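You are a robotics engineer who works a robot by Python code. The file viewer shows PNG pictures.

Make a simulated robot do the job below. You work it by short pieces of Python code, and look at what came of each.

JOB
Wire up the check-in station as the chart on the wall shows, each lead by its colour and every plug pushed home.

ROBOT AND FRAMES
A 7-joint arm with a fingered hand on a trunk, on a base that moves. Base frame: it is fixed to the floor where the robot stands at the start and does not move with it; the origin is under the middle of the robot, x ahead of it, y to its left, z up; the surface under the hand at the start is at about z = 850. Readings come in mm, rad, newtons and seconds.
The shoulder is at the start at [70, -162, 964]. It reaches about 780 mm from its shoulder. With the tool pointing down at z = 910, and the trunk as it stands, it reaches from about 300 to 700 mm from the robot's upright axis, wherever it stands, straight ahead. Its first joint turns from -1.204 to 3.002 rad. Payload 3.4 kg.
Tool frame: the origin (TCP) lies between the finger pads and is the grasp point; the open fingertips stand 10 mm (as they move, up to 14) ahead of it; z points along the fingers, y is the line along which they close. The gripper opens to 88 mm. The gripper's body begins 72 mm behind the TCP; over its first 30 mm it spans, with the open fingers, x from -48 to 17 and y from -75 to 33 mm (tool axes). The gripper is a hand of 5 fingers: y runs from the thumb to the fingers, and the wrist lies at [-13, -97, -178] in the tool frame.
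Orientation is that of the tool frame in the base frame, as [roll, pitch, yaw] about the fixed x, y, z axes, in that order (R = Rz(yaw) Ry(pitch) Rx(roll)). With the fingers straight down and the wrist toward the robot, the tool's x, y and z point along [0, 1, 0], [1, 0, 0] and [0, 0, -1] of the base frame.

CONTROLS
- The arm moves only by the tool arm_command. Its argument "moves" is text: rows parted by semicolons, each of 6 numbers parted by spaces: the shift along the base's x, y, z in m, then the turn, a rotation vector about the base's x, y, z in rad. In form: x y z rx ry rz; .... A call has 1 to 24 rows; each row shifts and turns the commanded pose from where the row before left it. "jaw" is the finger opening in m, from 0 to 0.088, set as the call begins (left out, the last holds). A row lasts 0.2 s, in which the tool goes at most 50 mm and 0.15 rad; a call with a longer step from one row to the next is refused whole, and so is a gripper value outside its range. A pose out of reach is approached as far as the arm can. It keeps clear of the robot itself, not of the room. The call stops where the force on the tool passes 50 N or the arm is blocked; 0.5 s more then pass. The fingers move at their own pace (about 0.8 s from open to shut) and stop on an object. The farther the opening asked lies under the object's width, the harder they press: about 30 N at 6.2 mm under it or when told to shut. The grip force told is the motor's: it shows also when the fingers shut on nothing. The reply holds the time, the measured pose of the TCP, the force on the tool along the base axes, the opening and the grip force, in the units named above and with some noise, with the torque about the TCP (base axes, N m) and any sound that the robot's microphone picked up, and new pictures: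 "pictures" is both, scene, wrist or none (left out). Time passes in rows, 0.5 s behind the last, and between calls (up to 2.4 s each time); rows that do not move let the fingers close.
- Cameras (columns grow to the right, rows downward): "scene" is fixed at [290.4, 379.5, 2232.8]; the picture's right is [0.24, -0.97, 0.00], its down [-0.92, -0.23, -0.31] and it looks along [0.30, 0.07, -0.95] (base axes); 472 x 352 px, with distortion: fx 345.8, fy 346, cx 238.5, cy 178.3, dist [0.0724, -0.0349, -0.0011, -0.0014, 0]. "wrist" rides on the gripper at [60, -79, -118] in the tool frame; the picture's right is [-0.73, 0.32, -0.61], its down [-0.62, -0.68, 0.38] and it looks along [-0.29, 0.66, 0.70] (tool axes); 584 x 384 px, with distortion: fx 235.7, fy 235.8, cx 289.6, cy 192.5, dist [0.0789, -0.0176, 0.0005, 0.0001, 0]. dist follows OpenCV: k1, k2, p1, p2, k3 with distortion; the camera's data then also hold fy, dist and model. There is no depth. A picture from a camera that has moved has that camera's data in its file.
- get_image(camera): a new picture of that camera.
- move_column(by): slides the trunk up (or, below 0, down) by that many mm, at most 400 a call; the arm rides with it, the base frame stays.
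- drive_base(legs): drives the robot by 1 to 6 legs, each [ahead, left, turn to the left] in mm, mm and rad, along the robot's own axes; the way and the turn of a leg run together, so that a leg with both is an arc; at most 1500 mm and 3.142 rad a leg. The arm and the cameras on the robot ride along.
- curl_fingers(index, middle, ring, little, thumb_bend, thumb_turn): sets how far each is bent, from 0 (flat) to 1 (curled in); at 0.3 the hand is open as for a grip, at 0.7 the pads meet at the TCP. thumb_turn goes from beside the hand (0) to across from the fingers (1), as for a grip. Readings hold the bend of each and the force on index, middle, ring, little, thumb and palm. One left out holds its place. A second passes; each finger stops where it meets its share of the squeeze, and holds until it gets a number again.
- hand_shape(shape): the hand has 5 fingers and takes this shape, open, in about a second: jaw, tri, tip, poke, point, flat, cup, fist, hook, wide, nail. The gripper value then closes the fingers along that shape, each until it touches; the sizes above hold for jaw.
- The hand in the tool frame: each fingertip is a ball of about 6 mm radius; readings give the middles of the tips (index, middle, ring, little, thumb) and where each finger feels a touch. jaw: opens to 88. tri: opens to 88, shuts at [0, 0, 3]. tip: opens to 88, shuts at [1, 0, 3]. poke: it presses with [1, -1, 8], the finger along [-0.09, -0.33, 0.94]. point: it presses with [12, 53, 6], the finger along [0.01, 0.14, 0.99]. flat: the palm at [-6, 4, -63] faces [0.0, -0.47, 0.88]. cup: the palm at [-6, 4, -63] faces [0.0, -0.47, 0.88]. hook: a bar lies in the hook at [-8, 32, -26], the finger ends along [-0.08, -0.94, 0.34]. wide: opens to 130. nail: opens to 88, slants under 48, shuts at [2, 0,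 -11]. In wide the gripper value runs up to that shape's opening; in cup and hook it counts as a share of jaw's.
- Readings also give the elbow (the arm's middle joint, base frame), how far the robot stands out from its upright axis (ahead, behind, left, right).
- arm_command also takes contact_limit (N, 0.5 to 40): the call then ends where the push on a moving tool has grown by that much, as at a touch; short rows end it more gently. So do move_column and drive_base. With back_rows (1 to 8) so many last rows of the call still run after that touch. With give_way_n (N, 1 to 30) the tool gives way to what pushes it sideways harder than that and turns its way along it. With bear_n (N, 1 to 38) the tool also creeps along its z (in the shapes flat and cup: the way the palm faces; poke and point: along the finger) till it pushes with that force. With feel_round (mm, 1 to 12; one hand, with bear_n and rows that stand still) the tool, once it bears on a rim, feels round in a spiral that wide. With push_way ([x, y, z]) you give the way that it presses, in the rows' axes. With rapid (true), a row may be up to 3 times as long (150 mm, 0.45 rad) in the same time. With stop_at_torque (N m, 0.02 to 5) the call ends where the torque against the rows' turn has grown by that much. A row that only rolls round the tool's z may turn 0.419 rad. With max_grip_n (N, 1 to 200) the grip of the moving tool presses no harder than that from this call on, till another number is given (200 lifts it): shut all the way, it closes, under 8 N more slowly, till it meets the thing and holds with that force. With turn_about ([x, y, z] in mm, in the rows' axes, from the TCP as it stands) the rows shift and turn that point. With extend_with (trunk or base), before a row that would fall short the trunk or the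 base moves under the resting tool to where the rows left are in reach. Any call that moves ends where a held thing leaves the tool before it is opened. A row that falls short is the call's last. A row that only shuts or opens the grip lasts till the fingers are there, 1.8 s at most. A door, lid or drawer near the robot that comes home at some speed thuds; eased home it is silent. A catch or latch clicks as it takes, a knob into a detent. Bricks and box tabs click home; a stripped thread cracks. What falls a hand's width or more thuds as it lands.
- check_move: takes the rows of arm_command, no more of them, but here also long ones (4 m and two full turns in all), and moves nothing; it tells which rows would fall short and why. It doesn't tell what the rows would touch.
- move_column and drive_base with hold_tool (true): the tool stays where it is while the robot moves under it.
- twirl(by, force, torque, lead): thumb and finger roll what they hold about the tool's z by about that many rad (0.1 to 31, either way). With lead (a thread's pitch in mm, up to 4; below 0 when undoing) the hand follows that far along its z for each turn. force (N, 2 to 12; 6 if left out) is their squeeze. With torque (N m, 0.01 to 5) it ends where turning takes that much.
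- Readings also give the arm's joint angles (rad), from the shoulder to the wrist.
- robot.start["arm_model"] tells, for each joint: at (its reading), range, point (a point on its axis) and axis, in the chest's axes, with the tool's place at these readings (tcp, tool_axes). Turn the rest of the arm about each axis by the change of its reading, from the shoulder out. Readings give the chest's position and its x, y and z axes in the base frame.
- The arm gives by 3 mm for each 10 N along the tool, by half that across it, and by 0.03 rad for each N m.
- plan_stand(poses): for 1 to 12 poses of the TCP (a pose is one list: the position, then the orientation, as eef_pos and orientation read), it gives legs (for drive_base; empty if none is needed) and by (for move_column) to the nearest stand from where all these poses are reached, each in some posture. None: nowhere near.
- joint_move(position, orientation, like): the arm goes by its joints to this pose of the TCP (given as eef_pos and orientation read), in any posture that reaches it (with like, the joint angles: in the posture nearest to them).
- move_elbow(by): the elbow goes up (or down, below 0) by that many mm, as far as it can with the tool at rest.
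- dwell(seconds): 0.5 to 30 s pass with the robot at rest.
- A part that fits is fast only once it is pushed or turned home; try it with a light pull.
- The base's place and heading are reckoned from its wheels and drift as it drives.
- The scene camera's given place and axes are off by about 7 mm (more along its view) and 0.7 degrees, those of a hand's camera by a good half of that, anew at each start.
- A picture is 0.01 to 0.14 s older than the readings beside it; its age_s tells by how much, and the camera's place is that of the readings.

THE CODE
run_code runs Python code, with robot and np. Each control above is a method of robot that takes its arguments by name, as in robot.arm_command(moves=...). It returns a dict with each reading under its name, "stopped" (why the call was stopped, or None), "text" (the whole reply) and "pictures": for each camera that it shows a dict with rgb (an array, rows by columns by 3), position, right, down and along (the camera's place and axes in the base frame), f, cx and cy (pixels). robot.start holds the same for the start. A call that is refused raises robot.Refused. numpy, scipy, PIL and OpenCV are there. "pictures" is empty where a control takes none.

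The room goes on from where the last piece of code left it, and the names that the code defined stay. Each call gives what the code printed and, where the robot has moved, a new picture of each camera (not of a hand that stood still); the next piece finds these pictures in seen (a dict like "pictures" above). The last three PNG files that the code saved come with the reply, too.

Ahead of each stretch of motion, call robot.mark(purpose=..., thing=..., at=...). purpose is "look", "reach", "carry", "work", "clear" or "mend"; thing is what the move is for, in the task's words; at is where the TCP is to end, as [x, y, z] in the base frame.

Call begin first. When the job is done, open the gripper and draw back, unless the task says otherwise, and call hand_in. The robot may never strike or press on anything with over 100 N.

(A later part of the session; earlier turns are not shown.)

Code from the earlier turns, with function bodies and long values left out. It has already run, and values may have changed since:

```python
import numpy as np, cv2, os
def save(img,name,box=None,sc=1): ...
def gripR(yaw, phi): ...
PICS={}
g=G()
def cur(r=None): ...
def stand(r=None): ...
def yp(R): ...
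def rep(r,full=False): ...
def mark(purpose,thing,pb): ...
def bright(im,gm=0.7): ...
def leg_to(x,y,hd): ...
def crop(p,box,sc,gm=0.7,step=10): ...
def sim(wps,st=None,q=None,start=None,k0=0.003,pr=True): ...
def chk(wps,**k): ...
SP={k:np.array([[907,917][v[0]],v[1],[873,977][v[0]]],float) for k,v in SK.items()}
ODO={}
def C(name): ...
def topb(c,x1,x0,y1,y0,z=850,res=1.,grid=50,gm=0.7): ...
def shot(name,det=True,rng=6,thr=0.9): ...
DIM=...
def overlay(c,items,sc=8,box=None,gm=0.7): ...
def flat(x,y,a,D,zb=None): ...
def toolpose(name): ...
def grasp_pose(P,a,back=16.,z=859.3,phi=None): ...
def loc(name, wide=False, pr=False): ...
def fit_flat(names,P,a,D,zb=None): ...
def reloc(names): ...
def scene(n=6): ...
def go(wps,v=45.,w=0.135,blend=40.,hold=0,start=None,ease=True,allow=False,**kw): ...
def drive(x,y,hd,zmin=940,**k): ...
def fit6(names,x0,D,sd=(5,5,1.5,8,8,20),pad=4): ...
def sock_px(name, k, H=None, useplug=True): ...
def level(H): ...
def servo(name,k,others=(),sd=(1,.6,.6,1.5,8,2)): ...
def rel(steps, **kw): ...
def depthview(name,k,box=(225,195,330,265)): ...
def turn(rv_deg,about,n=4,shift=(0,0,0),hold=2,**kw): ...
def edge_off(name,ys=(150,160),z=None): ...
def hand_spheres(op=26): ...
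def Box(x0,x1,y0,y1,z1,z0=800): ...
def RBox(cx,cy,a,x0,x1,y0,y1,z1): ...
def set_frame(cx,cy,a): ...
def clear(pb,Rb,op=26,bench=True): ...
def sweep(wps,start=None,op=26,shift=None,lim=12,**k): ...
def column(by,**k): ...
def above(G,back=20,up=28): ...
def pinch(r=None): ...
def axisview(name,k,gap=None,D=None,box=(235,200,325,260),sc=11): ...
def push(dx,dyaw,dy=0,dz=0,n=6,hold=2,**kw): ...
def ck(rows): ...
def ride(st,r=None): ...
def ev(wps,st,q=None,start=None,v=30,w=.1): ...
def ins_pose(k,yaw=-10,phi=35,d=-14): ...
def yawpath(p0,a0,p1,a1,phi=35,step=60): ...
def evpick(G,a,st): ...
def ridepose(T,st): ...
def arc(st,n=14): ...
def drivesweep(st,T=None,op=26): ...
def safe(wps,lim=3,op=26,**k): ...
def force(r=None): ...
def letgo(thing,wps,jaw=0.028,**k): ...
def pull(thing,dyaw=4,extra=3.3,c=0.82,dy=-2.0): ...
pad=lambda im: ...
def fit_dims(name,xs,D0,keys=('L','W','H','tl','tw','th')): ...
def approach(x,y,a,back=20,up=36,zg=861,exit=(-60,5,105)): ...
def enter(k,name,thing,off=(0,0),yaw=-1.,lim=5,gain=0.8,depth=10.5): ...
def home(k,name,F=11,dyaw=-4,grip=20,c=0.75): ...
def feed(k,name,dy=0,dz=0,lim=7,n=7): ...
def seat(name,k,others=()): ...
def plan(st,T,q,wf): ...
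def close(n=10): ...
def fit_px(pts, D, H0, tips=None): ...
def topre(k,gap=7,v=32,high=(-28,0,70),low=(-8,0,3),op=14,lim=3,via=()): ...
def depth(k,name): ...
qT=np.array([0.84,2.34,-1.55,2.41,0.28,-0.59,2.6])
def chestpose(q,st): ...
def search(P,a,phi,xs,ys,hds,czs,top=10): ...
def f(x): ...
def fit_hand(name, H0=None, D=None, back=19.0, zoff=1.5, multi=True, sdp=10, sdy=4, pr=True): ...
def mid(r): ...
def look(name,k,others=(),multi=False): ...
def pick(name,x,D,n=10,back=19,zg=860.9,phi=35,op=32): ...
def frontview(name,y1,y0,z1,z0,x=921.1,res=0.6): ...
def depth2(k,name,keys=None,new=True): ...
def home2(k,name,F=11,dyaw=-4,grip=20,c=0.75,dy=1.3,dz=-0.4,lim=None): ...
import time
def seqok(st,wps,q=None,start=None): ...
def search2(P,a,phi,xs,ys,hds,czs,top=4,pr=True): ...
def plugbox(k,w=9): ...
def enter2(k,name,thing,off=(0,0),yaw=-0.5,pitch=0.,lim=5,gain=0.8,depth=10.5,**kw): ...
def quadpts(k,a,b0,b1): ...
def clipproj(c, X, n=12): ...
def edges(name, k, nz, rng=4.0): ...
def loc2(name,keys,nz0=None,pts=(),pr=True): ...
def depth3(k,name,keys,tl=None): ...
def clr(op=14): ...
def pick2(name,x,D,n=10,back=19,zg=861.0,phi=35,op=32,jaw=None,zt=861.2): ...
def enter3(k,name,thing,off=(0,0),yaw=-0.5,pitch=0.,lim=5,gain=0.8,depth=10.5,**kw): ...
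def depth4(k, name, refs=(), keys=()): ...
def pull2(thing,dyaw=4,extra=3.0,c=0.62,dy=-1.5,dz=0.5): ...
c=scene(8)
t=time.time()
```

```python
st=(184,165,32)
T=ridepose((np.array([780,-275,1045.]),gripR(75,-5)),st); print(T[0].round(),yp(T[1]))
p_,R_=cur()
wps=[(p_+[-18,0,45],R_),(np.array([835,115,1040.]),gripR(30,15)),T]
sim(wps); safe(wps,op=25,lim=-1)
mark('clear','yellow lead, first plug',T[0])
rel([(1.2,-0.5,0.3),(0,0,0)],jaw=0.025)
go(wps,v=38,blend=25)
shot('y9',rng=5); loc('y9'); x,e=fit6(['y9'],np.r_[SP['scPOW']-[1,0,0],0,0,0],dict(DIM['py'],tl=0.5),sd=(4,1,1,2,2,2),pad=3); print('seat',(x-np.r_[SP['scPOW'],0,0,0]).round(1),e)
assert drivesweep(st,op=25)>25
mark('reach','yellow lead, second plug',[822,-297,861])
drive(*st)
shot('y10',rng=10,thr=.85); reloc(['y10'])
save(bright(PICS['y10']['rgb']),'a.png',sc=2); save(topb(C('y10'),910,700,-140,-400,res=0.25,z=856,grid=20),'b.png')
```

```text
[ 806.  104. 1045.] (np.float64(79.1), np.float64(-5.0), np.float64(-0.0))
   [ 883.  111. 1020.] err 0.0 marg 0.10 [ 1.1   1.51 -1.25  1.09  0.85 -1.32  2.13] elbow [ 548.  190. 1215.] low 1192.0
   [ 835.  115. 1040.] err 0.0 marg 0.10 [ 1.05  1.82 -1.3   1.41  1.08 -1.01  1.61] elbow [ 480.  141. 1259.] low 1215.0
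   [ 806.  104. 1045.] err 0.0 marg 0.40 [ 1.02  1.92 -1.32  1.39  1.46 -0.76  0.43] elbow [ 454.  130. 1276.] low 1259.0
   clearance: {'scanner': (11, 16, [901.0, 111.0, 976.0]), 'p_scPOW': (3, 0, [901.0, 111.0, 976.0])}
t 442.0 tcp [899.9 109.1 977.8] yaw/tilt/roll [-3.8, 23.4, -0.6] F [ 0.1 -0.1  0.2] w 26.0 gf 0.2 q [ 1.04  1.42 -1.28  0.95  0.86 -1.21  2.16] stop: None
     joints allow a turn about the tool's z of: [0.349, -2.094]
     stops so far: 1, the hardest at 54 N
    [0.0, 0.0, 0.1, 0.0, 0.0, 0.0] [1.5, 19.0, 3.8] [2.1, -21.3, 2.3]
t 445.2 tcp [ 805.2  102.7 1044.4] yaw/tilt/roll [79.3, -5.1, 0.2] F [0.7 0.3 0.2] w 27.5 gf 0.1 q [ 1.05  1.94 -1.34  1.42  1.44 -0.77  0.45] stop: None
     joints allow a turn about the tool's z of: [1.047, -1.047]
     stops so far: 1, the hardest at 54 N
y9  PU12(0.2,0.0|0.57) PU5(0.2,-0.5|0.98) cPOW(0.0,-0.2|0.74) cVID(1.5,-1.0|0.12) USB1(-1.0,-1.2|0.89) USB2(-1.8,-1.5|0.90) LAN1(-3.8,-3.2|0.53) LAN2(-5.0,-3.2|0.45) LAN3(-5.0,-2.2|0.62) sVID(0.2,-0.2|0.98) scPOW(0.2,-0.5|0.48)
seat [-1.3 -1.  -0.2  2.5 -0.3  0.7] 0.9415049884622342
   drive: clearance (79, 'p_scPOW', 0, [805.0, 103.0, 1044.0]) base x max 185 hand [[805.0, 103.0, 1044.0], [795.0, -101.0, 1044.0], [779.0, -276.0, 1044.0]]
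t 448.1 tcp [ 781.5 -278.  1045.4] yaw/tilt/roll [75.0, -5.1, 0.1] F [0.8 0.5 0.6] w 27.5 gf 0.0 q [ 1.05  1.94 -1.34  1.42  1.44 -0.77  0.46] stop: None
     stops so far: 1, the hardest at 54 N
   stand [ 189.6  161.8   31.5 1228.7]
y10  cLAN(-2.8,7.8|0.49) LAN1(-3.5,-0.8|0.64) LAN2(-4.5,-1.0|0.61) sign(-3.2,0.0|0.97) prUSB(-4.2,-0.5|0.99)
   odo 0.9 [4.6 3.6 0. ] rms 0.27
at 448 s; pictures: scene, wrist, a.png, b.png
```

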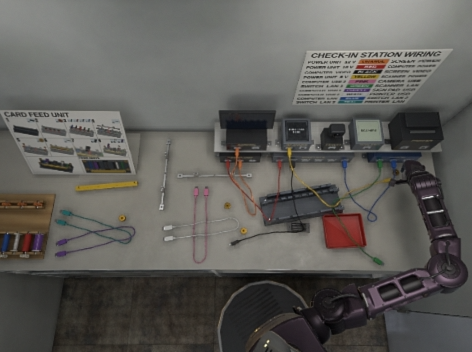

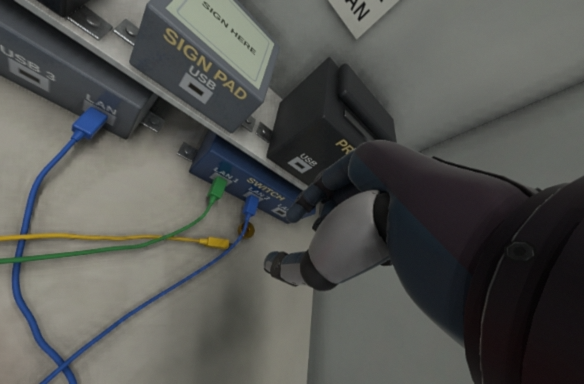

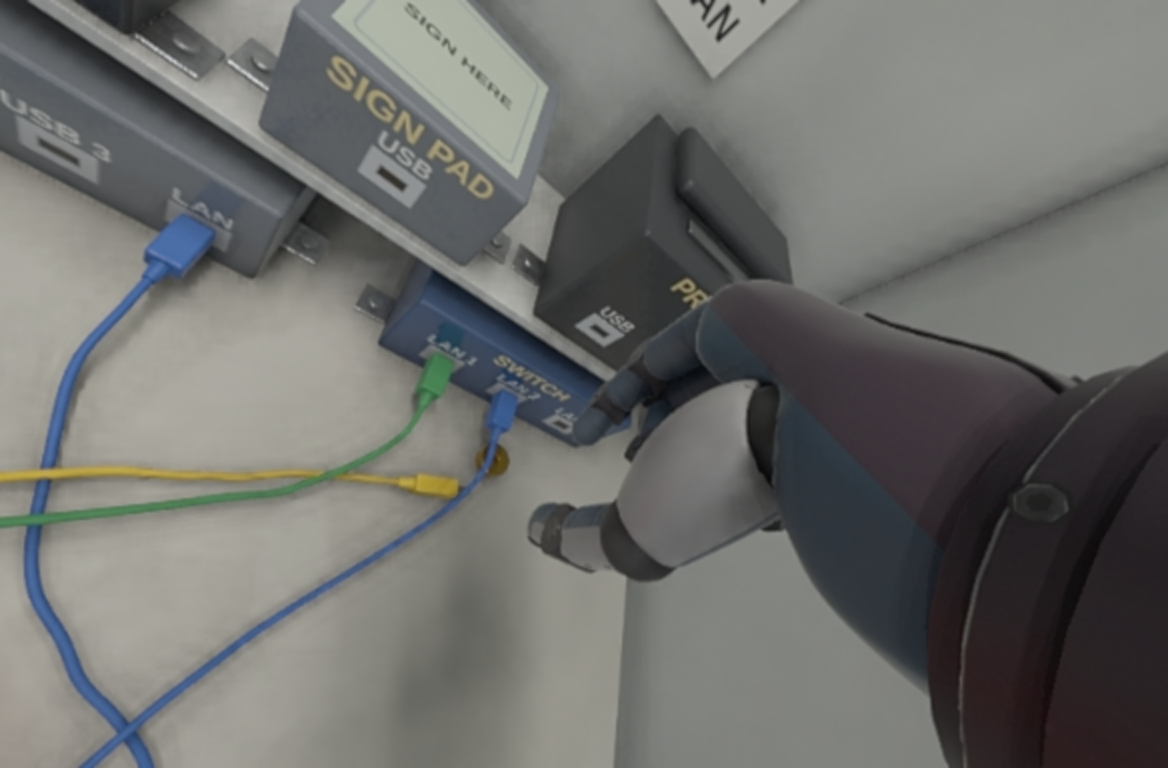

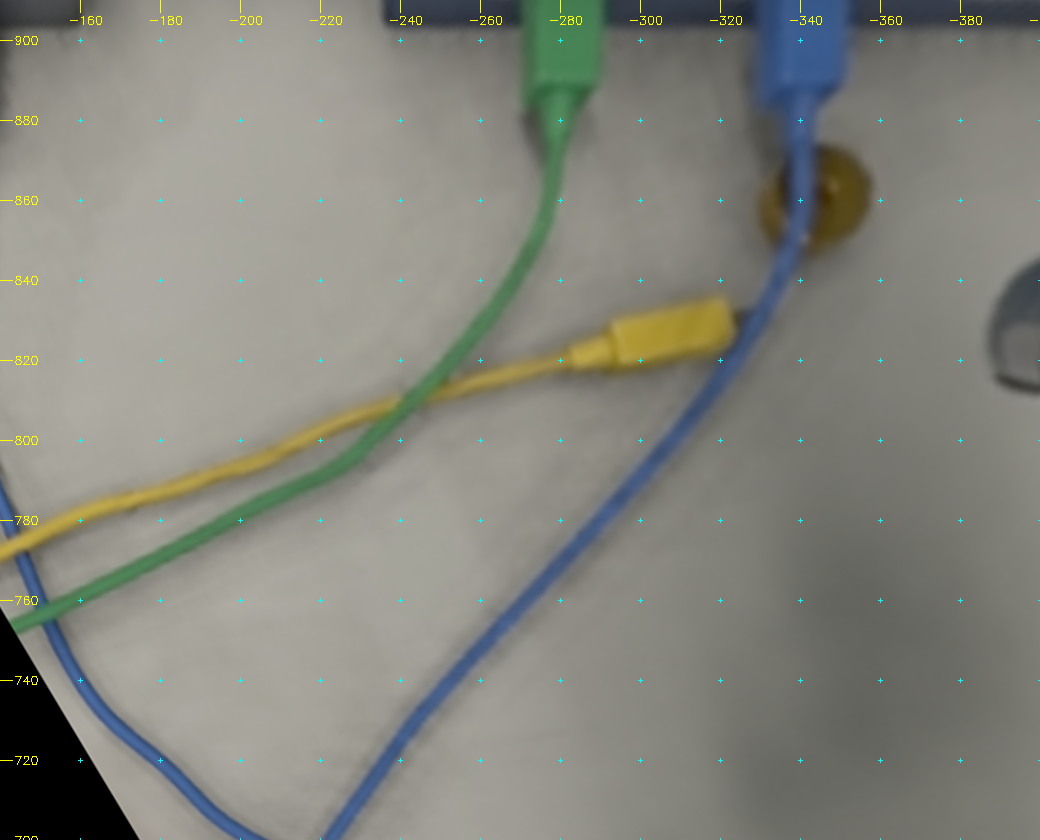

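```python
D=DIM['py']; x,e=fit_flat(['y10'],[830,-322,0],-78,D); print(x.round(1),e, np.round(stand(),1))
column(-100)
d=np.array([np.cos(np.radians(x[2])),np.sin(np.radians(x[2])),0])
G1=(np.r_[x[:2],861.2]-21*d,gripR(x[2]+180,-20)); A1=(G1[0]+[0,0,36]-6*d,G1[1])
sim([A1,G1]); safe([A1,G1],op=22,lim=2)
go([A1],v=26,jaw=0.022,hold=1)
shot('y11',rng=4); loc('y11',pr=True); x2,e=fit_flat(['y11'],x,x[2],D); print(x2.round(1),e)
save(overlay(C('y11'),[flat(*x2,D)+(D,)]),'a.png')
```

```text
[ 828.6 -319.9  -78.1] 0.7825252386433089 [ 188.8  162.    31.7 1228.7]
t 450.0 tcp [ 781.  -275.2  944.5] yaw/tilt/roll [75.3, -5.1, 0.1] F [-0.4 -0.4  0.6] w 27.5 gf 0.1 q [ 1.04  1.94 -1.34  1.43  1.43 -0.76  0.46] stop: None
     stops so far: 1, the hardest at 54 N
   [ 823. -294.  897.] err 0.0 marg 0.64 [ 1.08  1.76 -1.5   1.15  1.67 -0.52 -0.31] elbow [ 473. -215. 1147.] low 1147.0
   [ 824. -299.  861.] err 0.0 marg 0.81 [ 1.06  1.7  -1.62  1.07  1.81 -0.41 -0.4 ] elbow [ 486. -208. 1136.] low 1136.0
   clearance: {'p_LAN1': (6, 6, [824.0, -299.0, 861.0])}
t 451.7 tcp [ 824.8 -293.   897.9] yaw/tilt/roll [101.8, -19.7, 0.1] F [-0.2  0.9 -0.5] w 21.1 gf 0.0 q [ 1.08  1.77 -1.49  1.16  1.66 -0.53 -0.3 ] stop: None
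     joints allow a turn about the tool's z of: [0.0, 0.0]
     stops so far: 1, the hardest at 54 N
y11 
[ 829.1 -321.2  -78.2] 0.6350971757819645
at 452 s; pictures: scene, wrist, a.png
```

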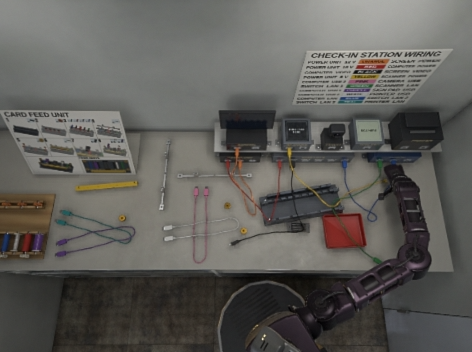

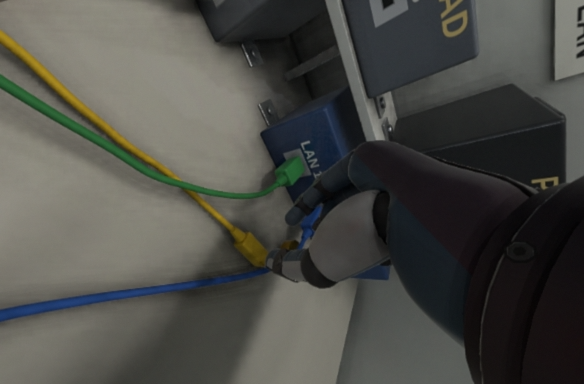

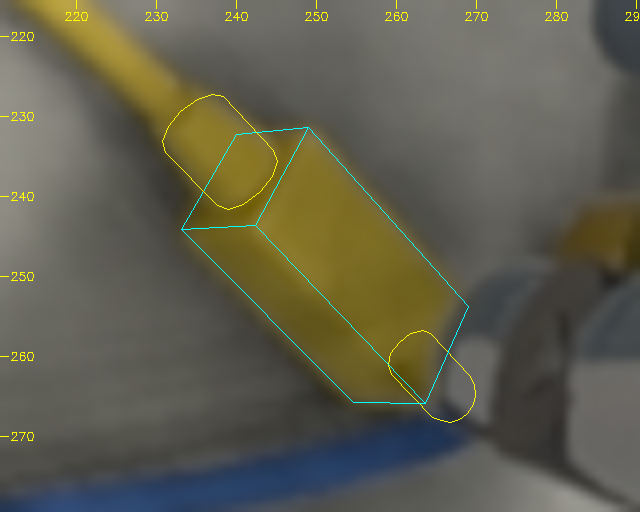

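```python
x=x2; d=np.array([np.cos(np.radians(x[2])),np.sin(np.radians(x[2])),0])
G1=(np.r_[x[:2],861.6]-21*d,gripR(x[2]+180,-20)); t0=toolpose('y11')
r=go([(G1[0]+[0,0,10],G1[1]),G1],v=13,blend=8,start=t0,hold=1); print(r['finger forces'])
if max(r['finger forces'])<4:
    r=rep(robot.arm_command(moves='0 0 0 0 0 0',jaw=0.0,max_grip_n=10)); print(r['finger forces'],r['fingertips'][0],r['fingertips'][4])
shot('y12',det=False); save(crop(PICS['y12'],(220,170,340,290),7),'a.png')
```

```text
t 453.9 tcp [ 824.3 -300.1  859.4] yaw/tilt/roll [101.8, -20.2, -0.3] F [-0.2  0.4  1.3] w 22.9 gf 0.0 q [ 1.06  1.72 -1.61  1.1   1.78 -0.4  -0.36] stop: None
     touch: [-, -, -, -, [3.2, -21.3, 9.9]]
     joints allow a turn about the tool's z of: [0.0, 0.0]
     stops so far: 1, the hardest at 54 N
[0.1, 0.0, 0.1, 0.1, 1.2, 0.0]
t 454.9 tcp [ 823.5 -298.9  862. ] yaw/tilt/roll [101.8, -20.2, -0.4] F [0.2 0.3 2.1] w 3.2 gf 9.8 q [ 1.06  1.72 -1.61  1.1   1.78 -0.4  -0.36] stop: None
     mean force: [-0.2, 0.11, 0.99]
     touch: [[0.6, 7.0, 6.1], -, -, -, [0.1, -6.3, 2.7]]
     joints allow a turn about the tool's z of: [0.0, 0.0]
     stops so far: 1, the hardest at 54 N
[4.7, 0.1, 0.1, 0.0, 3.5, 0.0] [1.0, 10.3, 4.0] [0.2, -11.6, 2.8]
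at 455 s; pictures: scene, wrist, a.png
```

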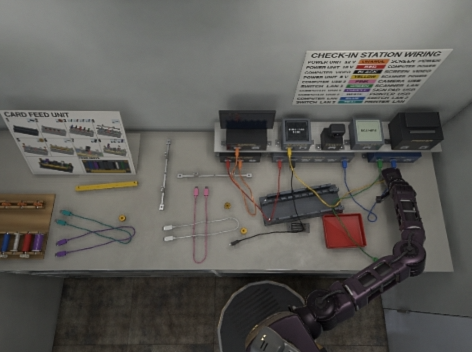

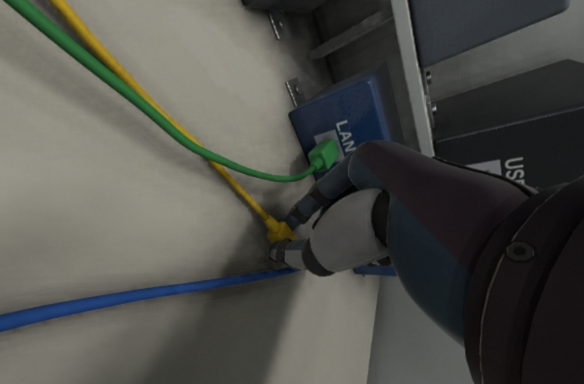

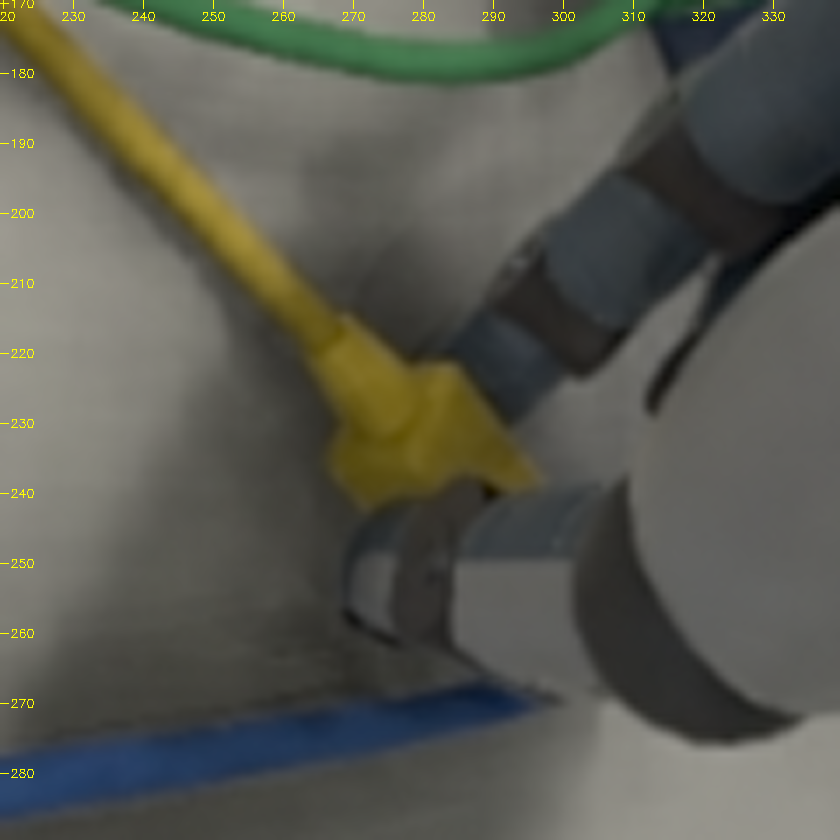

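```python
p_,R_=cur()
G2=(np.array([752,-323,861.8]),gripR(163,-20))
wps=[(p_-14*d+[0,0,3],R_),(p_-18*d+[-6,0,26],R_),(np.array([768,-312,888.]),gripR(148,-20)),(G2[0]+[0,0,12],G2[1]),G2]
q,mm,ww=sim(wps); safe(wps,op=12,lim=0,blend=8)
mark('carry','yellow lead, second plug',G2[0])
r=go(wps,v=17,blend=8,hold=1); print(r['finger forces'])
shot('y13',det=False); save(crop(PICS['y13'],(220,170,340,290),7),'a.png')
c=scene(8); save(topb(c,960,600,0,-440,res=0.45),'b.png')
```

```text
[ 821. -285.  865.] err 0.0 marg 0.83 [ 1.03  1.73 -1.57  1.18  1.63 -0.4  -0.2 ] elbow [ 479. -212. 1143.] low 1137.0
   [ 814. -281.  888.] err 0.0 marg 0.77 [ 1.03  1.79 -1.51  1.26  1.55 -0.47 -0.14] elbow [ 465. -218. 1154.] low 1143.0
   [ 768. -312.  888.] err 0.0 marg 0.29 [ 1.67  1.76 -2.03  0.71  2.57 -1.08 -1.93] elbow [ 468. -217. 1116.] low 1116.0
   [ 752. -323.  874.] err 194.9 marg 0.00 [ 1.33  1.52 -2.42  0.22  2.86 -1.41 -2.42] elbow [ 518. -185. 1102.] low 1099.0
   [ 752. -323.  862.] err 186.3 marg 0.00 [ 0.88  1.49 -2.07  0.15  2.86 -1.41 -2.44] elbow [ 518. -184. 1090.] low 1090.0
   clearance: {'p_LAN1': (5, 6, [822.0, -291.0, 864.0])}
Traceback (most recent call last):
  File "code266", line 5, in <module>
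    q,mm,ww=sim(wps); safe(wps,op=12,lim=0,blend=8)
                      ~~~~^^^^^^^^^^^^^^^^^^^^^^^^^
  File "code123", line 20, in safe
    if d<lim or not t.startswith('every'): raise Stop('unsafe: %.0f %s'%(d,t))
                                           ^^^^^^^^^^^^^^^^^^^^^^^^^^^^^^^^^^^
Stop: unsafe: 5 would fall short: row 10 (row 10: joint 3, 5 at its end (1 is at the shoulder); short by 9.0 mm and 0.087 rad; no clear posture reaches the last pose from here; it does w
at 455 s; pictures: scene, wrist
```

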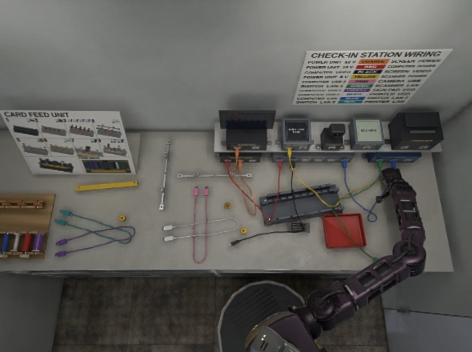

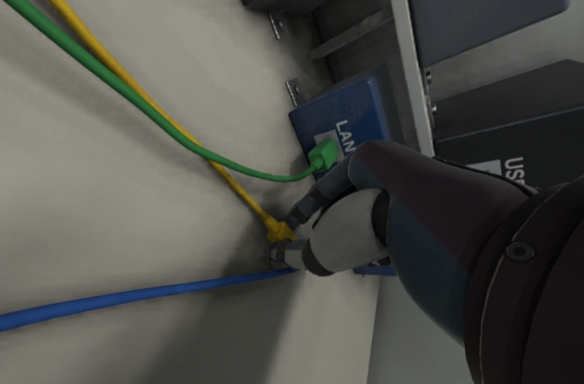

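```python
for P2,a2,ph in [((752,-323),150,-20),((752,-323),152,-25),((752,-323),156,-28),((740,-315),155,-25),((735,-305),157,-25)]:
    G2=(np.r_[P2,861.8],gripR(a2,ph)); G3=(np.r_[P2,861],gripR(a2-180,30))
    wps=[(p_-14*d+[0,0,3],R_),(p_-18*d+[-6,0,26],R_),(G2[0]+[12,8,26],gripR(a2-10,ph)),G2,(G2[0]+[0,0,45],G2[1]),(G2[0]+[0,0,60],gripR(90,5)),(G2[0]+[0,0,60],gripR(30,22)),above(G3,8,36),G3]
    o=ev(wps,stand(),start=cur()); print(P2,a2,ph,[(round(float(k[0])),round(float(k[1]),2),round(float(k[2]),2)) for k in o],o[-1][3].round(2)); print('    ',chk(wps[:4])[:100])
```

```text
(752, -323) 150 -20 [(0, 0.83, 1.09), (0, 0.77, 1.18), (0, 0.4, 0.89), (0, 0.13, 0.61), (0, 0.16, 0.61), (0, 0.23, 0.7), (0, 0.43, 1.03), (2, 0.0, 1.49), (32, 0.0, 1.41)] [-1.15  2.44 -0.9   1.41  2.65 -0.18  2.48]
     every row is in reach
(752, -323) 152 -25 [(0, 0.83, 1.09), (0, 0.77, 1.18), (0, 0.46, 0.98), (0, 0.28, 0.74), (0, 0.29, 0.74), (0, 0.31, 0.82), (0, 0.44, 1.03), (3, 0.0, 1.49), (33, 0.0, 1.43)] [-1.15  2.44 -0.92  1.43  2.67 -0.13  2.44]
     every row is in reach
(752, -323) 156 -28 [(0, 0.83, 1.09), (0, 0.77, 1.18), (0, 0.45, 0.98), (0, 0.29, 0.72), (0, 0.28, 0.72), (0, 0.28, 0.81), (0, 0.44, 1.03), (4, 0.0, 1.49), (35, 0.0, 1.46)] [-1.15  2.44 -0.94  1.46  2.72 -0.04  2.35]
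     every row is in reach
(740, -315) 155 -25 [(0, 0.83, 1.09), (0, 0.77, 1.18), (0, 0.49, 1.05), (0, 0.35, 0.83), (0, 0.29, 0.83), (0, 0.29, 0.9), (0, 0.26, 1.14), (9, 0.0, 1.57), (36, 0.0, 1.54)] [-1.15  2.48 -0.95  1.54  2.74 -0.01  2.37]
     every row is in reach
(735, -305) 157 -25 [(0, 0.83, 1.09), (0, 0.77, 1.18), (0, 0.51, 1.11), (0, 0.35, 0.9), (0, 0.3, 0.9), (0, 0.3, 0.97), (0, 0.2, 1.22), (11, 0.0, 1.63), (38, 0.0, 1.6)] [-1.15  2.52 -0.97  1.6   2.78  0.06  2.33]
     every row is in reach
at 455 s; pictures: scene, wrist
```

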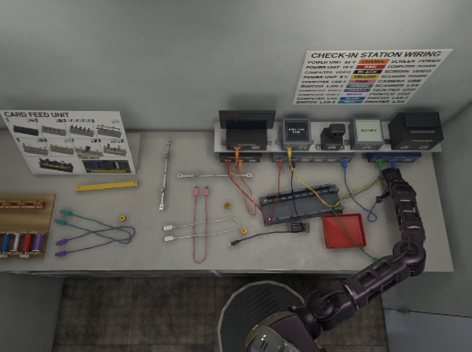

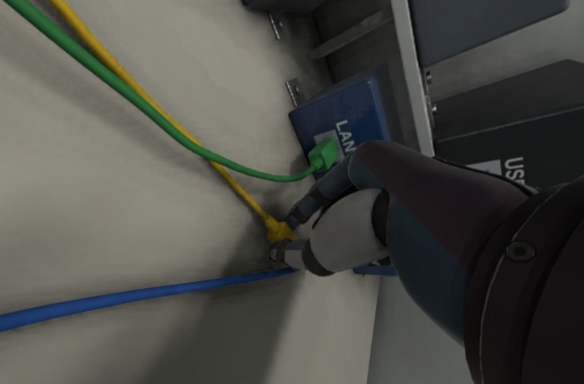

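```python
G2=(np.array([756,-326,862.0]),gripR(156,-27))
wps=[(p_-14*d+[0,0,3],R_),(p_-18*d+[-6,0,26],R_),(G2[0]+[12,8,26],gripR(146,-26)),(G2[0]+[0,0,10],G2[1]),G2]
safe(wps,op=12,lim=0,blend=8)
mark('carry','yellow lead, second plug',G2[0])
r=go(wps,v=17,blend=8,hold=1); print(r['finger forces'])
shot('y13',det=False); save(crop(PICS['y13'],(220,170,340,290),7),'a.png')
c=scene(8); save(topb(c,960,600,0,-440,res=0.45),'b.png')
```

```text
clearance: {'p_LAN1': (5, 6, [822.0, -291.0, 864.0])}
t 457.7 tcp [ 756.1 -328.4  861.8] yaw/tilt/roll [156.3, -27.2, -0.1] F [0.4 0.6 1.9] w 4.4 gf 4.0 q [ 2.03  1.81 -2.31  0.62  2.57 -1.15 -2.22] stop: None
     touch: [[1.2, 6.1, 3.9], -, -, -, [1.0, -7.3, 3.7]]
     joints allow a turn about the tool's z of: [1.571, 0.0]
     stops so far: 1, the hardest at 54 N
[5.7, 0.0, 0.0, 0.0, 6.1, 0.0]
at 458 s; pictures: scene, wrist, a.png, b.png
```

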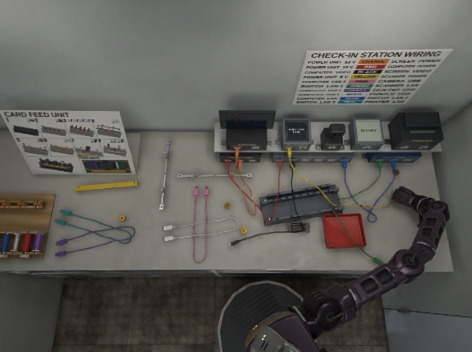

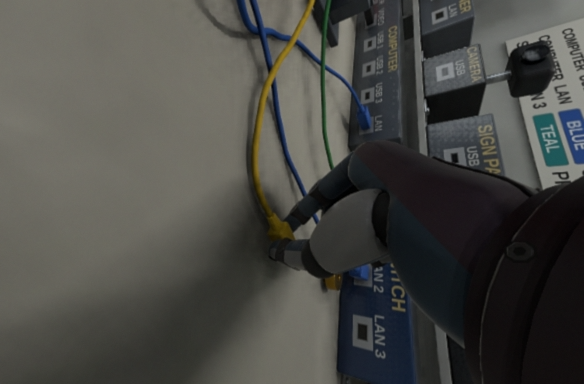

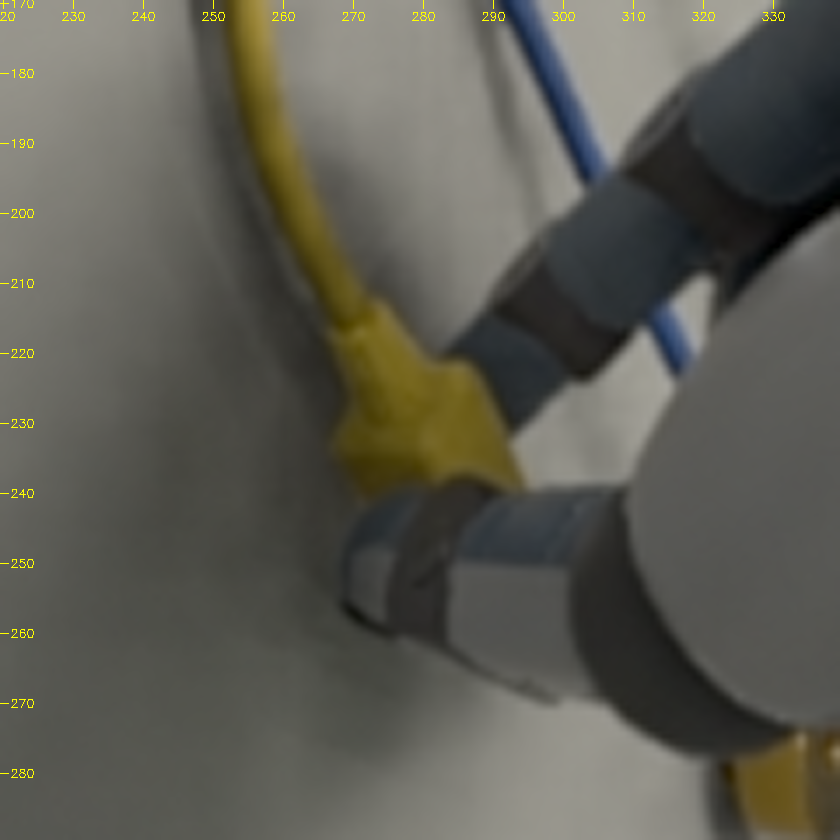

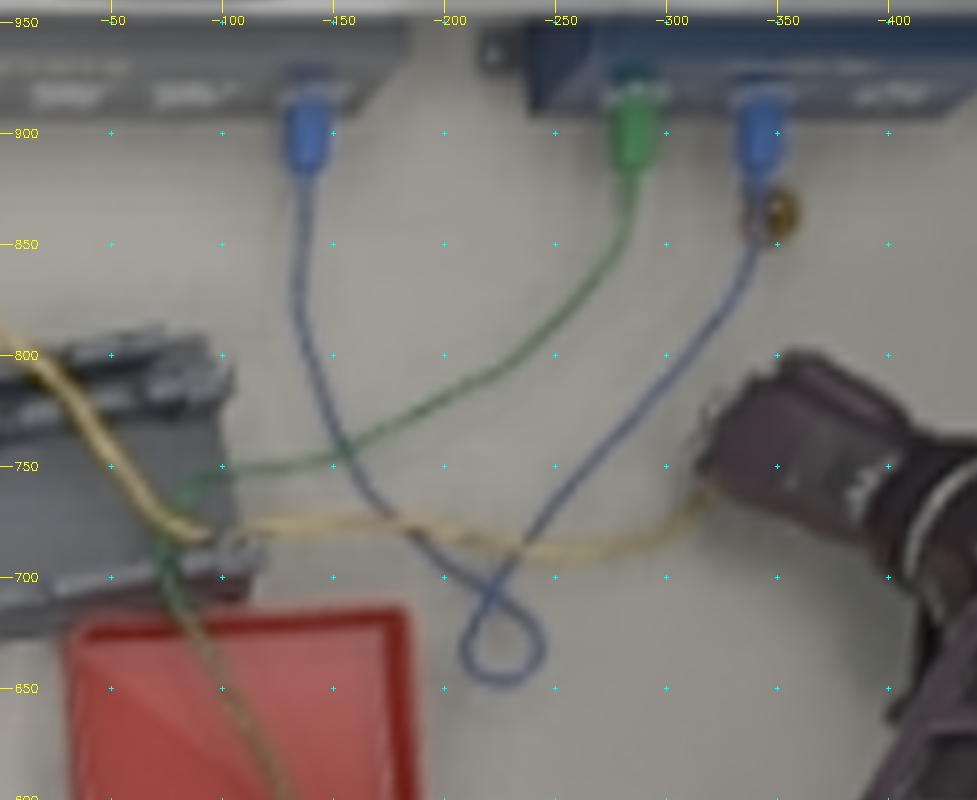

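```python
save(crop(PICS['y13'],(225,0,345,150),6),'a.png')
p_,R_=cur(); G3=(np.array([757,-328,861.]),gripR(-26,30)); A3=above(G3,8,38)
for mids in ([((775,-300,935),100,-5),((770,-300,945),50,15),((755,-310,935),5,28)],[((780,-290,940),95,-8),((785,-290,950),45,15),((770,-305,940),0,30)],[((770,-310,925),95,0),((780,-305,945),35,22)],[((770,-310,930),100,-5),((790,-305,950),20,28)]):
    wps=[(p_+[0,0,35],R_)]+[(np.array(P,float),gripR(a,ph)) for P,a,ph in mids]+[A3,G3]
    o=ev(wps,stand(),start=cur()); print([(round(float(k[0])),round(float(k[1]),2),round(float(k[3][5]),2)) for k in o],o[-1][3].round(2)); print('    ',chk(wps)[:160])
```

```text
[(0, 0.18, -1.19), (0, 0.22, -0.77), (0, 0.54, -0.49), (0, 0.5, -0.83), (0, 0.15, -1.26), (0, 0.15, -1.19)] [ 0.67  1.73 -1.32  1.4   0.95 -1.19  2.81]
     every row is in reach
[(0, 0.18, -1.19), (0, 0.22, -0.67), (0, 0.57, -0.58), (0, 0.46, -0.96), (0, 0.14, -1.27), (0, 0.14, -1.2)] [ 0.7   1.73 -1.34  1.4   0.95 -1.2   2.81]
     every row is in reach
[(0, 0.18, -1.19), (0, 0.22, -0.78), (0, 0.52, -0.34), (0, 0.19, -1.21), (0, 0.17, -1.16)] [ 0.47  1.74 -1.17  1.4   0.98 -1.16  2.84]
     every row is in reach
[(0, 0.18, -1.19), (0, 0.22, -0.77), (0, 0.53, -0.57), (0, 0.17, -1.24), (0, 0.17, -1.18)] [ 0.6   1.73 -1.26  1.4   0.96 -1.18  2.82]
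     every row is in reach
at 458 s; pictures: scene, wrist, a.png
```

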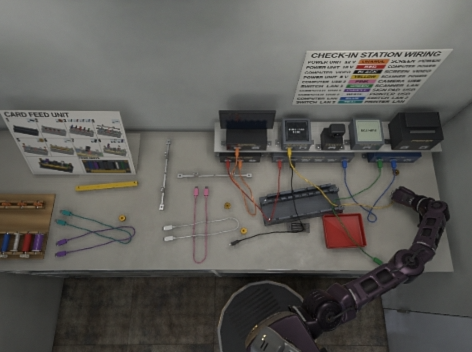

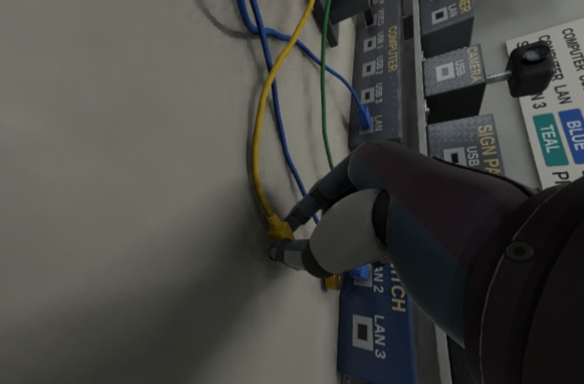

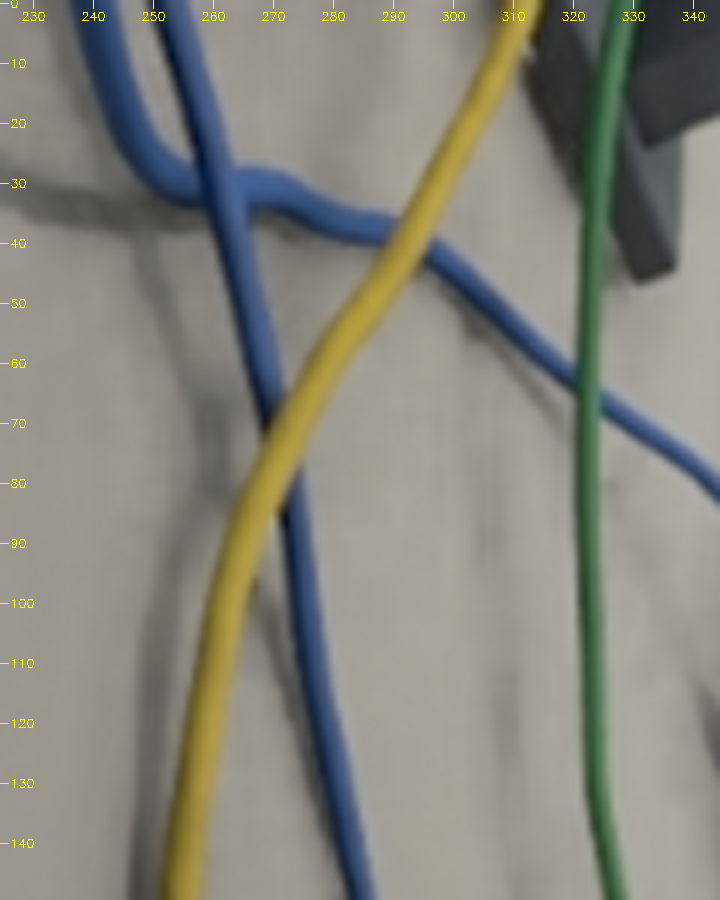

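```python
wps=[(p_+[0,0,35],R_),(np.array([772,-305,930.]),gripR(100,-5)),(np.array([770,-300,940.]),gripR(50,15)),(np.array([755,-310,932.]),gripR(5,28)),(A3[0]+[-3,2,6],gripR(-24,32))]
safe(wps,op=25)
mark('clear','yellow lead, second plug',wps[0][0])
rel([(0,0,-0.5),(0,0,0)],jaw=0.025)
mark('reach','yellow lead, second plug',G3[0])
go(wps,v=38,blend=20,hold=1)
shot('y14',rng=4); loc('y14',pr=True); x,e=fit_flat(['y14'],[775,-336,0],-26,D); print(x.round(1),e)
save(overlay(C('y14'),[flat(*x,D)+(D,)]),'a.png')
```

```text
clearance: all over 12
t 459.3 tcp [ 757.4 -328.5  860.7] yaw/tilt/roll [156.2, -27.0, -0.1] F [-1.5 -0.2  0.9] w 28.1 gf 4.4 q [ 2.03  1.81 -2.31  0.61  2.57 -1.15 -2.22] stop: None
     touch: [-, -, -, -, [1.3, -24.7, 10.0]]
     joints allow a turn about the tool's z of: [1.571, 0.0]
     stops so far: 1, the hardest at 54 N
    [0.1, 0.0, 0.0, 0.0, 1.4, 0.0] [0.1, 20.0, 3.0] [-1.3, -22.8, 2.6]
t 465.3 tcp [ 751.7 -313.8  918.7] yaw/tilt/roll [-7.5, 29.7, -0.1] F [0.6 0.1 0.7] w 26.1 gf 0.0 q [ 0.87  1.96 -1.42  1.65  0.87 -1.06  2.57] stop: None
     joints allow a turn about the tool's z of: [1.571, -2.967]
     stops so far: 1, the hardest at 54 N
t 466.2 tcp [ 746.5 -320.4  903.4] yaw/tilt/roll [-23.9, 32.0, 0.4] F [-0.4 -0.6  0.5] w 26.1 gf 0.0 q [ 0.87  1.86 -1.41  1.58  0.9  -1.27  2.8 ] stop: None
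     joints allow a turn about the tool's z of: [0.698, -1.92]
     stops so far: 1, the hardest at 54 N
y14  LAN3(-0.5,-1.2|0.98)
   loc y14 [ 0.4 -0.1  0.4] [ 0.03  0.05 -0.02] rms 0.13
[ 764.4 -343.9  -68.6] 1.0446483361223229
at 466 s; pictures: scene, wrist, a.png
```

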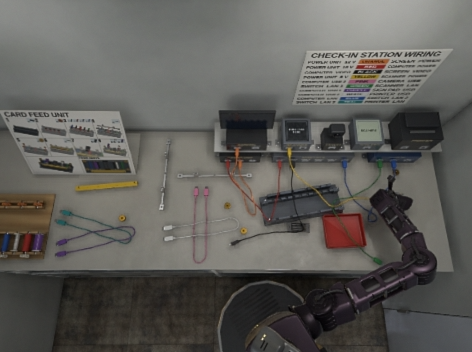

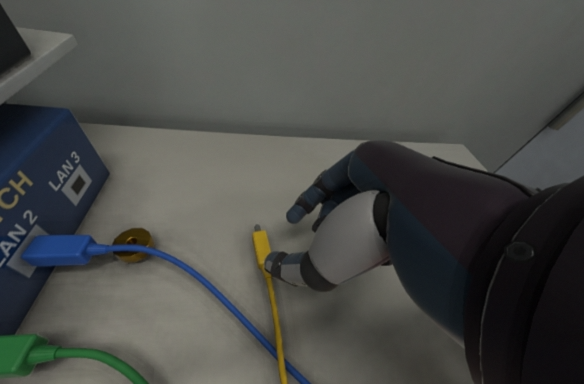

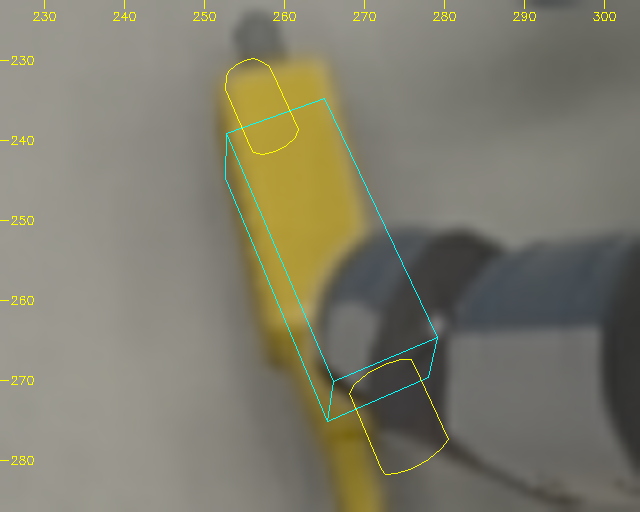

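```python
x,e=fit_flat(['y14'],[765,-351,0],-77,D); print(x.round(1),e); save(overlay(C('y14'),[flat(*x,D)+(D,)]),'a.png')
qn=np.array(g.r['joint angles']); t=time.time()
for a,ph in ((-45,30),(-45,18),(-55,30),(-55,18),(-65,30),(-65,18)):
  Gy=grasp_pose([x[0],x[1],0],x[2],16,861,ph); Gy=(Gy[0],gripR(a,ph)); Ay=(Gy[0]+[0,0,35],Gy[1]); res=[]
  for st in [stand()]+[(187,y,hd,cz) for y in (150,190,230,270) for hd in (15,30,45) for cz in (1080,1130,1200)]:
        s=chestpose(qn,st); o=ev([Ay,Gy],st,q=qn,start=s)
        if len(o)==2 and o[1][0]<3 and o[0][0]<3: res.append((round(float(min(min(k[1] for k in o),min(k[2] for k in o)-0.4)),2),tuple(np.round(st).astype(int).tolist()),o[1][3].round(2)))
  print(a,ph,{k:round(v[0]) for k,v in clear(*Gy,30).items() if v[0]<20})
  for r_ in sorted(res,key=lambda a:-a[0])[:3]: print('   ',r_)
print(time.time()-t)
```

```text
[ 764.9 -349.7  -78.7] 0.46119367323440597
-45 30 {}
    (0.15, (187, 190, 45, 1130), array([ 0.82,  1.75, -1.78,  0.94,  1.41, -1.09,  2.76]))
    (0.15, (187, 230, 45, 1080), array([ 0.85,  1.78, -1.74,  0.76,  1.46, -1.11,  2.52]))
    (0.15, (187, 230, 45, 1130), array([ 0.87,  1.64, -2.02,  0.64,  1.68, -0.97,  2.53]))
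-45 18 {}
    (0.15, (187, 150, 45, 1200), array([ 0.7 ,  1.52, -1.82,  0.68,  1.75, -1.1 ,  2.51]))
    (0.13, (187, 190, 45, 1130), array([ 0.77,  1.62, -1.76,  0.58,  1.71, -1.19,  2.31]))
    (0.05, (187, 150, 45, 1130), array([ 0.73,  1.72, -1.58,  0.89,  1.53, -1.27,  2.54]))
-55 30 {}
    (0.1, (187, 190, 45, 1130), array([ 0.75,  1.63, -1.72,  0.72,  1.54, -1.21,  2.73]))
    (0.03, (187, 150, 45, 1200), array([ 0.69,  1.5 , -1.79,  0.74,  1.59, -1.14,  2.9 ]))
    (0.01, (187, 230, 45, 1080), array([ 0.77,  1.6 , -1.7 ,  0.41,  1.61, -1.24,  2.43]))
-55 18 {}
-65 30 {}
    (-0.25, (187, 150, 45, 1200), array([ 0.57,  1.24, -1.67,  0.15,  1.77, -1.31,  2.66]))
-65 18 {}
4.540268421173096
at 466 s; pictures: a.png
```

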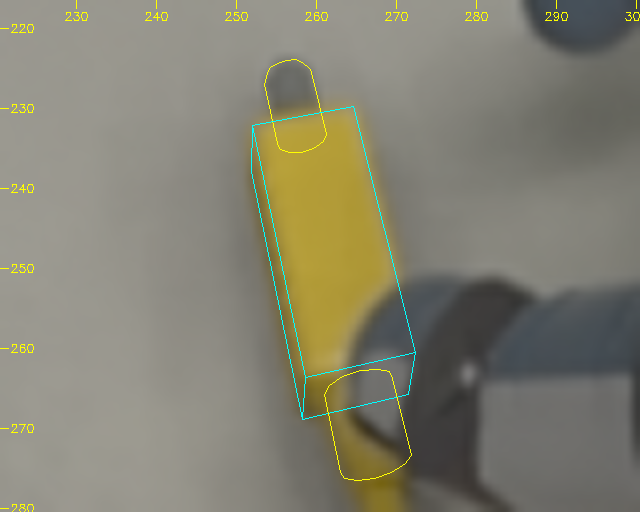

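```python
t=time.time()
for a,ph in ((-60,30),(-60,40),(-66,35),(-66,45),(-72,45)):
  Gy=grasp_pose([x[0],x[1],0],x[2],16,861,ph); Gy=(Gy[0],gripR(a,ph)); Ay=(Gy[0]+[0,0,30],Gy[1]); res=[]
  for st in [(188,y,hd,cz) for y in (170,200,230,260) for hd in (38,48,58) for cz in (1050,1090,1130,1170)]:
        s=chestpose(qn,st); o=ev([Ay,Gy],st,q=qn,start=s)
        if len(o)==2 and o[1][0]<3 and o[0][0]<3: res.append((round(float(min(min(k[1] for k in o),min(k[2] for k in o)-0.4)),2),tuple(np.round(st).astype(int).tolist()),o[1][3].round(2)))
  print(a,ph,{k:round(v[0]) for k,v in clear(*Gy,30).items() if v[0]<20})
  for r_ in sorted(res,key=lambda a:-a[0])[:3]: print('   ',r_)
print(time.time()-t)
```

```text
-60 30 {}
    (0.08, (188, 170, 58, 1090), array([ 1.08,  1.83, -2.25,  0.63,  1.8 , -1.22,  2.64]))
    (0.07, (188, 170, 48, 1130), array([ 0.75,  1.64, -1.78,  0.7 ,  1.64, -1.26,  2.79]))
    (0.06, (188, 170, 48, 1170), array([ 0.67,  1.5 , -1.96,  0.53,  1.89, -1.16,  2.73]))
-60 40 {}
    (0.08, (188, 230, 48, 1050), array([ 0.83,  1.75, -1.74,  0.64,  1.45, -1.25,  2.76]))
    (0.07, (188, 230, 48, 1090), array([ 0.86,  1.64, -2.03,  0.54,  1.67, -1.14,  2.76]))
    (0.06, (188, 230, 38, 1130), array([ 0.76,  1.43, -1.5 ,  0.51,  1.22, -1.27,  2.83]))
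-66 35 {}
    (0.02, (188, 170, 58, 1050), array([ 0.91,  1.86, -2.02,  0.65,  1.73, -1.33,  2.76]))
    (0.01, (188, 170, 48, 1130), array([ 0.71,  1.58, -1.76,  0.62,  1.64, -1.31,  2.9 ]))
    (0.0, (188, 170, 58, 1090), array([ 1.1 ,  1.76, -2.38,  0.56,  1.89, -1.25,  2.76]))
-66 45 {}
    (0.02, (188, 230, 48, 1050), array([ 0.8 ,  1.67, -1.76,  0.52,  1.46, -1.3 ,  2.85]))
-72 45 {}
6.863225221633911
at 466 s; pictures: none, as the robot has not moved
```

```python
st=(187,172,47)
Gy=grasp_pose([x[0],x[1],0],x[2],17,861,32); Gy=(Gy[0],gripR(-60,32)); Gz=(Gy[0]+14*np.array([.94,.34,0]),Gy[1])
o=ev([cur(),(Gy[0]+[0,0,30],Gy[1]),Gy,Gz],st+(stand()[3],),q=qn,start=chestpose(qn,st+(stand()[3],))); print([(round(float(k[0])),round(float(k[1]),2),k[3].round(2)) for k in o])
print(max(s[0] for s in arc(st)))
mark('reach','yellow lead, second plug',Gz[0])
r=rep(robot.drive_base(legs=[leg_to(*st)],hold_tool=True)); g.sid+=1; ODO[g.sid]=np.r_[g.dth,g.off[:2]]; print(np.round(stand(),1))
shot('y15',rng=8,thr=.85); reloc(['y15']); x,e=fit_flat(['y15'],x,x[2],D); print(x.round(1),e)
Gy=grasp_pose([x[0],x[1],0],x[2],17,861,32); Gy=(Gy[0],gripR(-60,32)); Gz=(Gy[0]+14*np.array([.94,.34,0]),Gy[1])
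wps=[(Gy[0]+[0,0,28],Gy[1]),Gy,Gz]; sim(wps); print(chk(wps)); sweep(wps,op=30)
```

```text
[(0, 0.15, array([ 0.92,  2.11, -1.78,  1.48,  1.03, -0.97,  2.82])), (0, 0.03, array([ 0.94,  1.73, -1.72,  0.82,  1.4 , -1.38,  2.84])), (0, 0.03, array([ 0.9 ,  1.65, -1.84,  0.75,  1.52, -1.29,  2.85])), (0, 0.11, array([ 0.9 ,  1.59, -1.83,  0.64,  1.54, -1.3 ,  2.8 ]))]
188.79430131671097
t 469.1 tcp [ 745.  -320.9  903.5] yaw/tilt/roll [-23.6, 32.0, 0.5] F [ 0.1  0.2 -0.8] w 26.1 gf 0.1 q [ 0.9   2.12 -1.78  1.49  1.04 -0.95  2.82] stop: None
     stops so far: 1, the hardest at 54 N
[ 185.5  175.    47.1 1127.4]
y15  LAN3(-1.0,-1.8|0.98)
   odo 0.9 [6.  3.1 0. ] rms 0.06
[ 765.4 -349.8  -78.9] 0.4873976920938884
   [ 762. -333.  889.] err 0.0 marg 0.05 [ 0.91  1.72 -1.73  0.8   1.42 -1.37  2.83] elbow [ 568. -107. 1135.] low 1135.0
   [ 762. -333.  861.] err 0.0 marg 0.05 [ 0.86  1.65 -1.83  0.73  1.54 -1.28  2.83] elbow [ 578.  -96. 1119.] low 1119.0
   [ 775. -328.  861.] err 0.0 marg 0.12 [ 0.86  1.58 -1.82  0.61  1.56 -1.3   2.78] elbow [ 589.  -84. 1106.] low 1106.0
every row is in reach
   clearance: all over 12
at 469 s; pictures: scene, wrist
```

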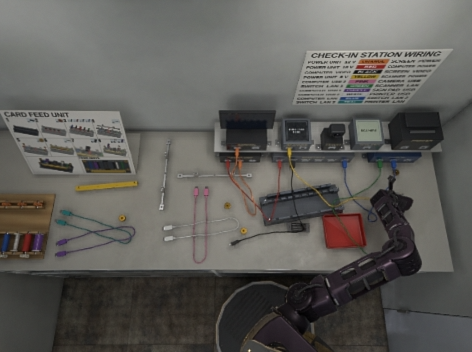

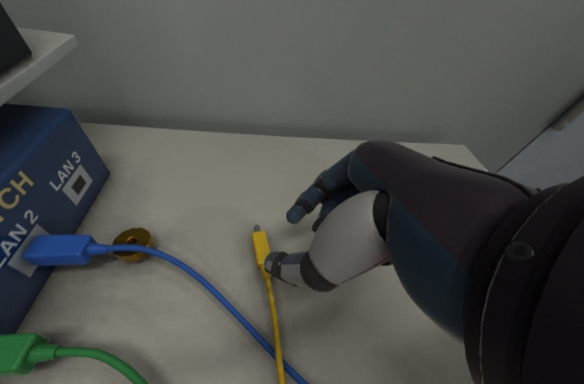

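```python
t0=toolpose('y15'); Gy=(Gy[0]+[0,0,0.4],Gy[1]); Gz=(Gy[0]+14*np.array([.94,.34,0]),Gy[1])
r=go([(Gy[0]+[-2,1,24],gripR(-58,32)),(Gy[0]+[1,0,2],Gy[1]),Gz],v=15,blend=5,start=t0,hold=1); print(r['finger forces'])
shot('y16',det=False); x3,e=fit_flat(['y16'],x+[10,5,0],x[2]+8,D); print(x3.round(1),e)
save(overlay(C('y16'),[flat(*x3,D)+(D,)],box=(235,190,335,280)),'a.png')
```

```text
t 471.9 tcp [ 777.4 -329.4  861.9] yaw/tilt/roll [-59.9, 32.0, -0.1] F [-0.7  0.2 -0.6] w 26.3 gf 0.0 q [ 0.92  1.61 -1.83  0.67  1.51 -1.32  2.81] stop: None
     joints allow a turn about the tool's z of: [0.175, -2.618]
     stops so far: 1, the hardest at 54 N
[0.1, 0.0, 0.0, 0.1, 0.1, 0.1]
[ 777.4 -347.7  -72.6] 0.9133770210962776
at 472 s; pictures: scene, wrist, a.png
```

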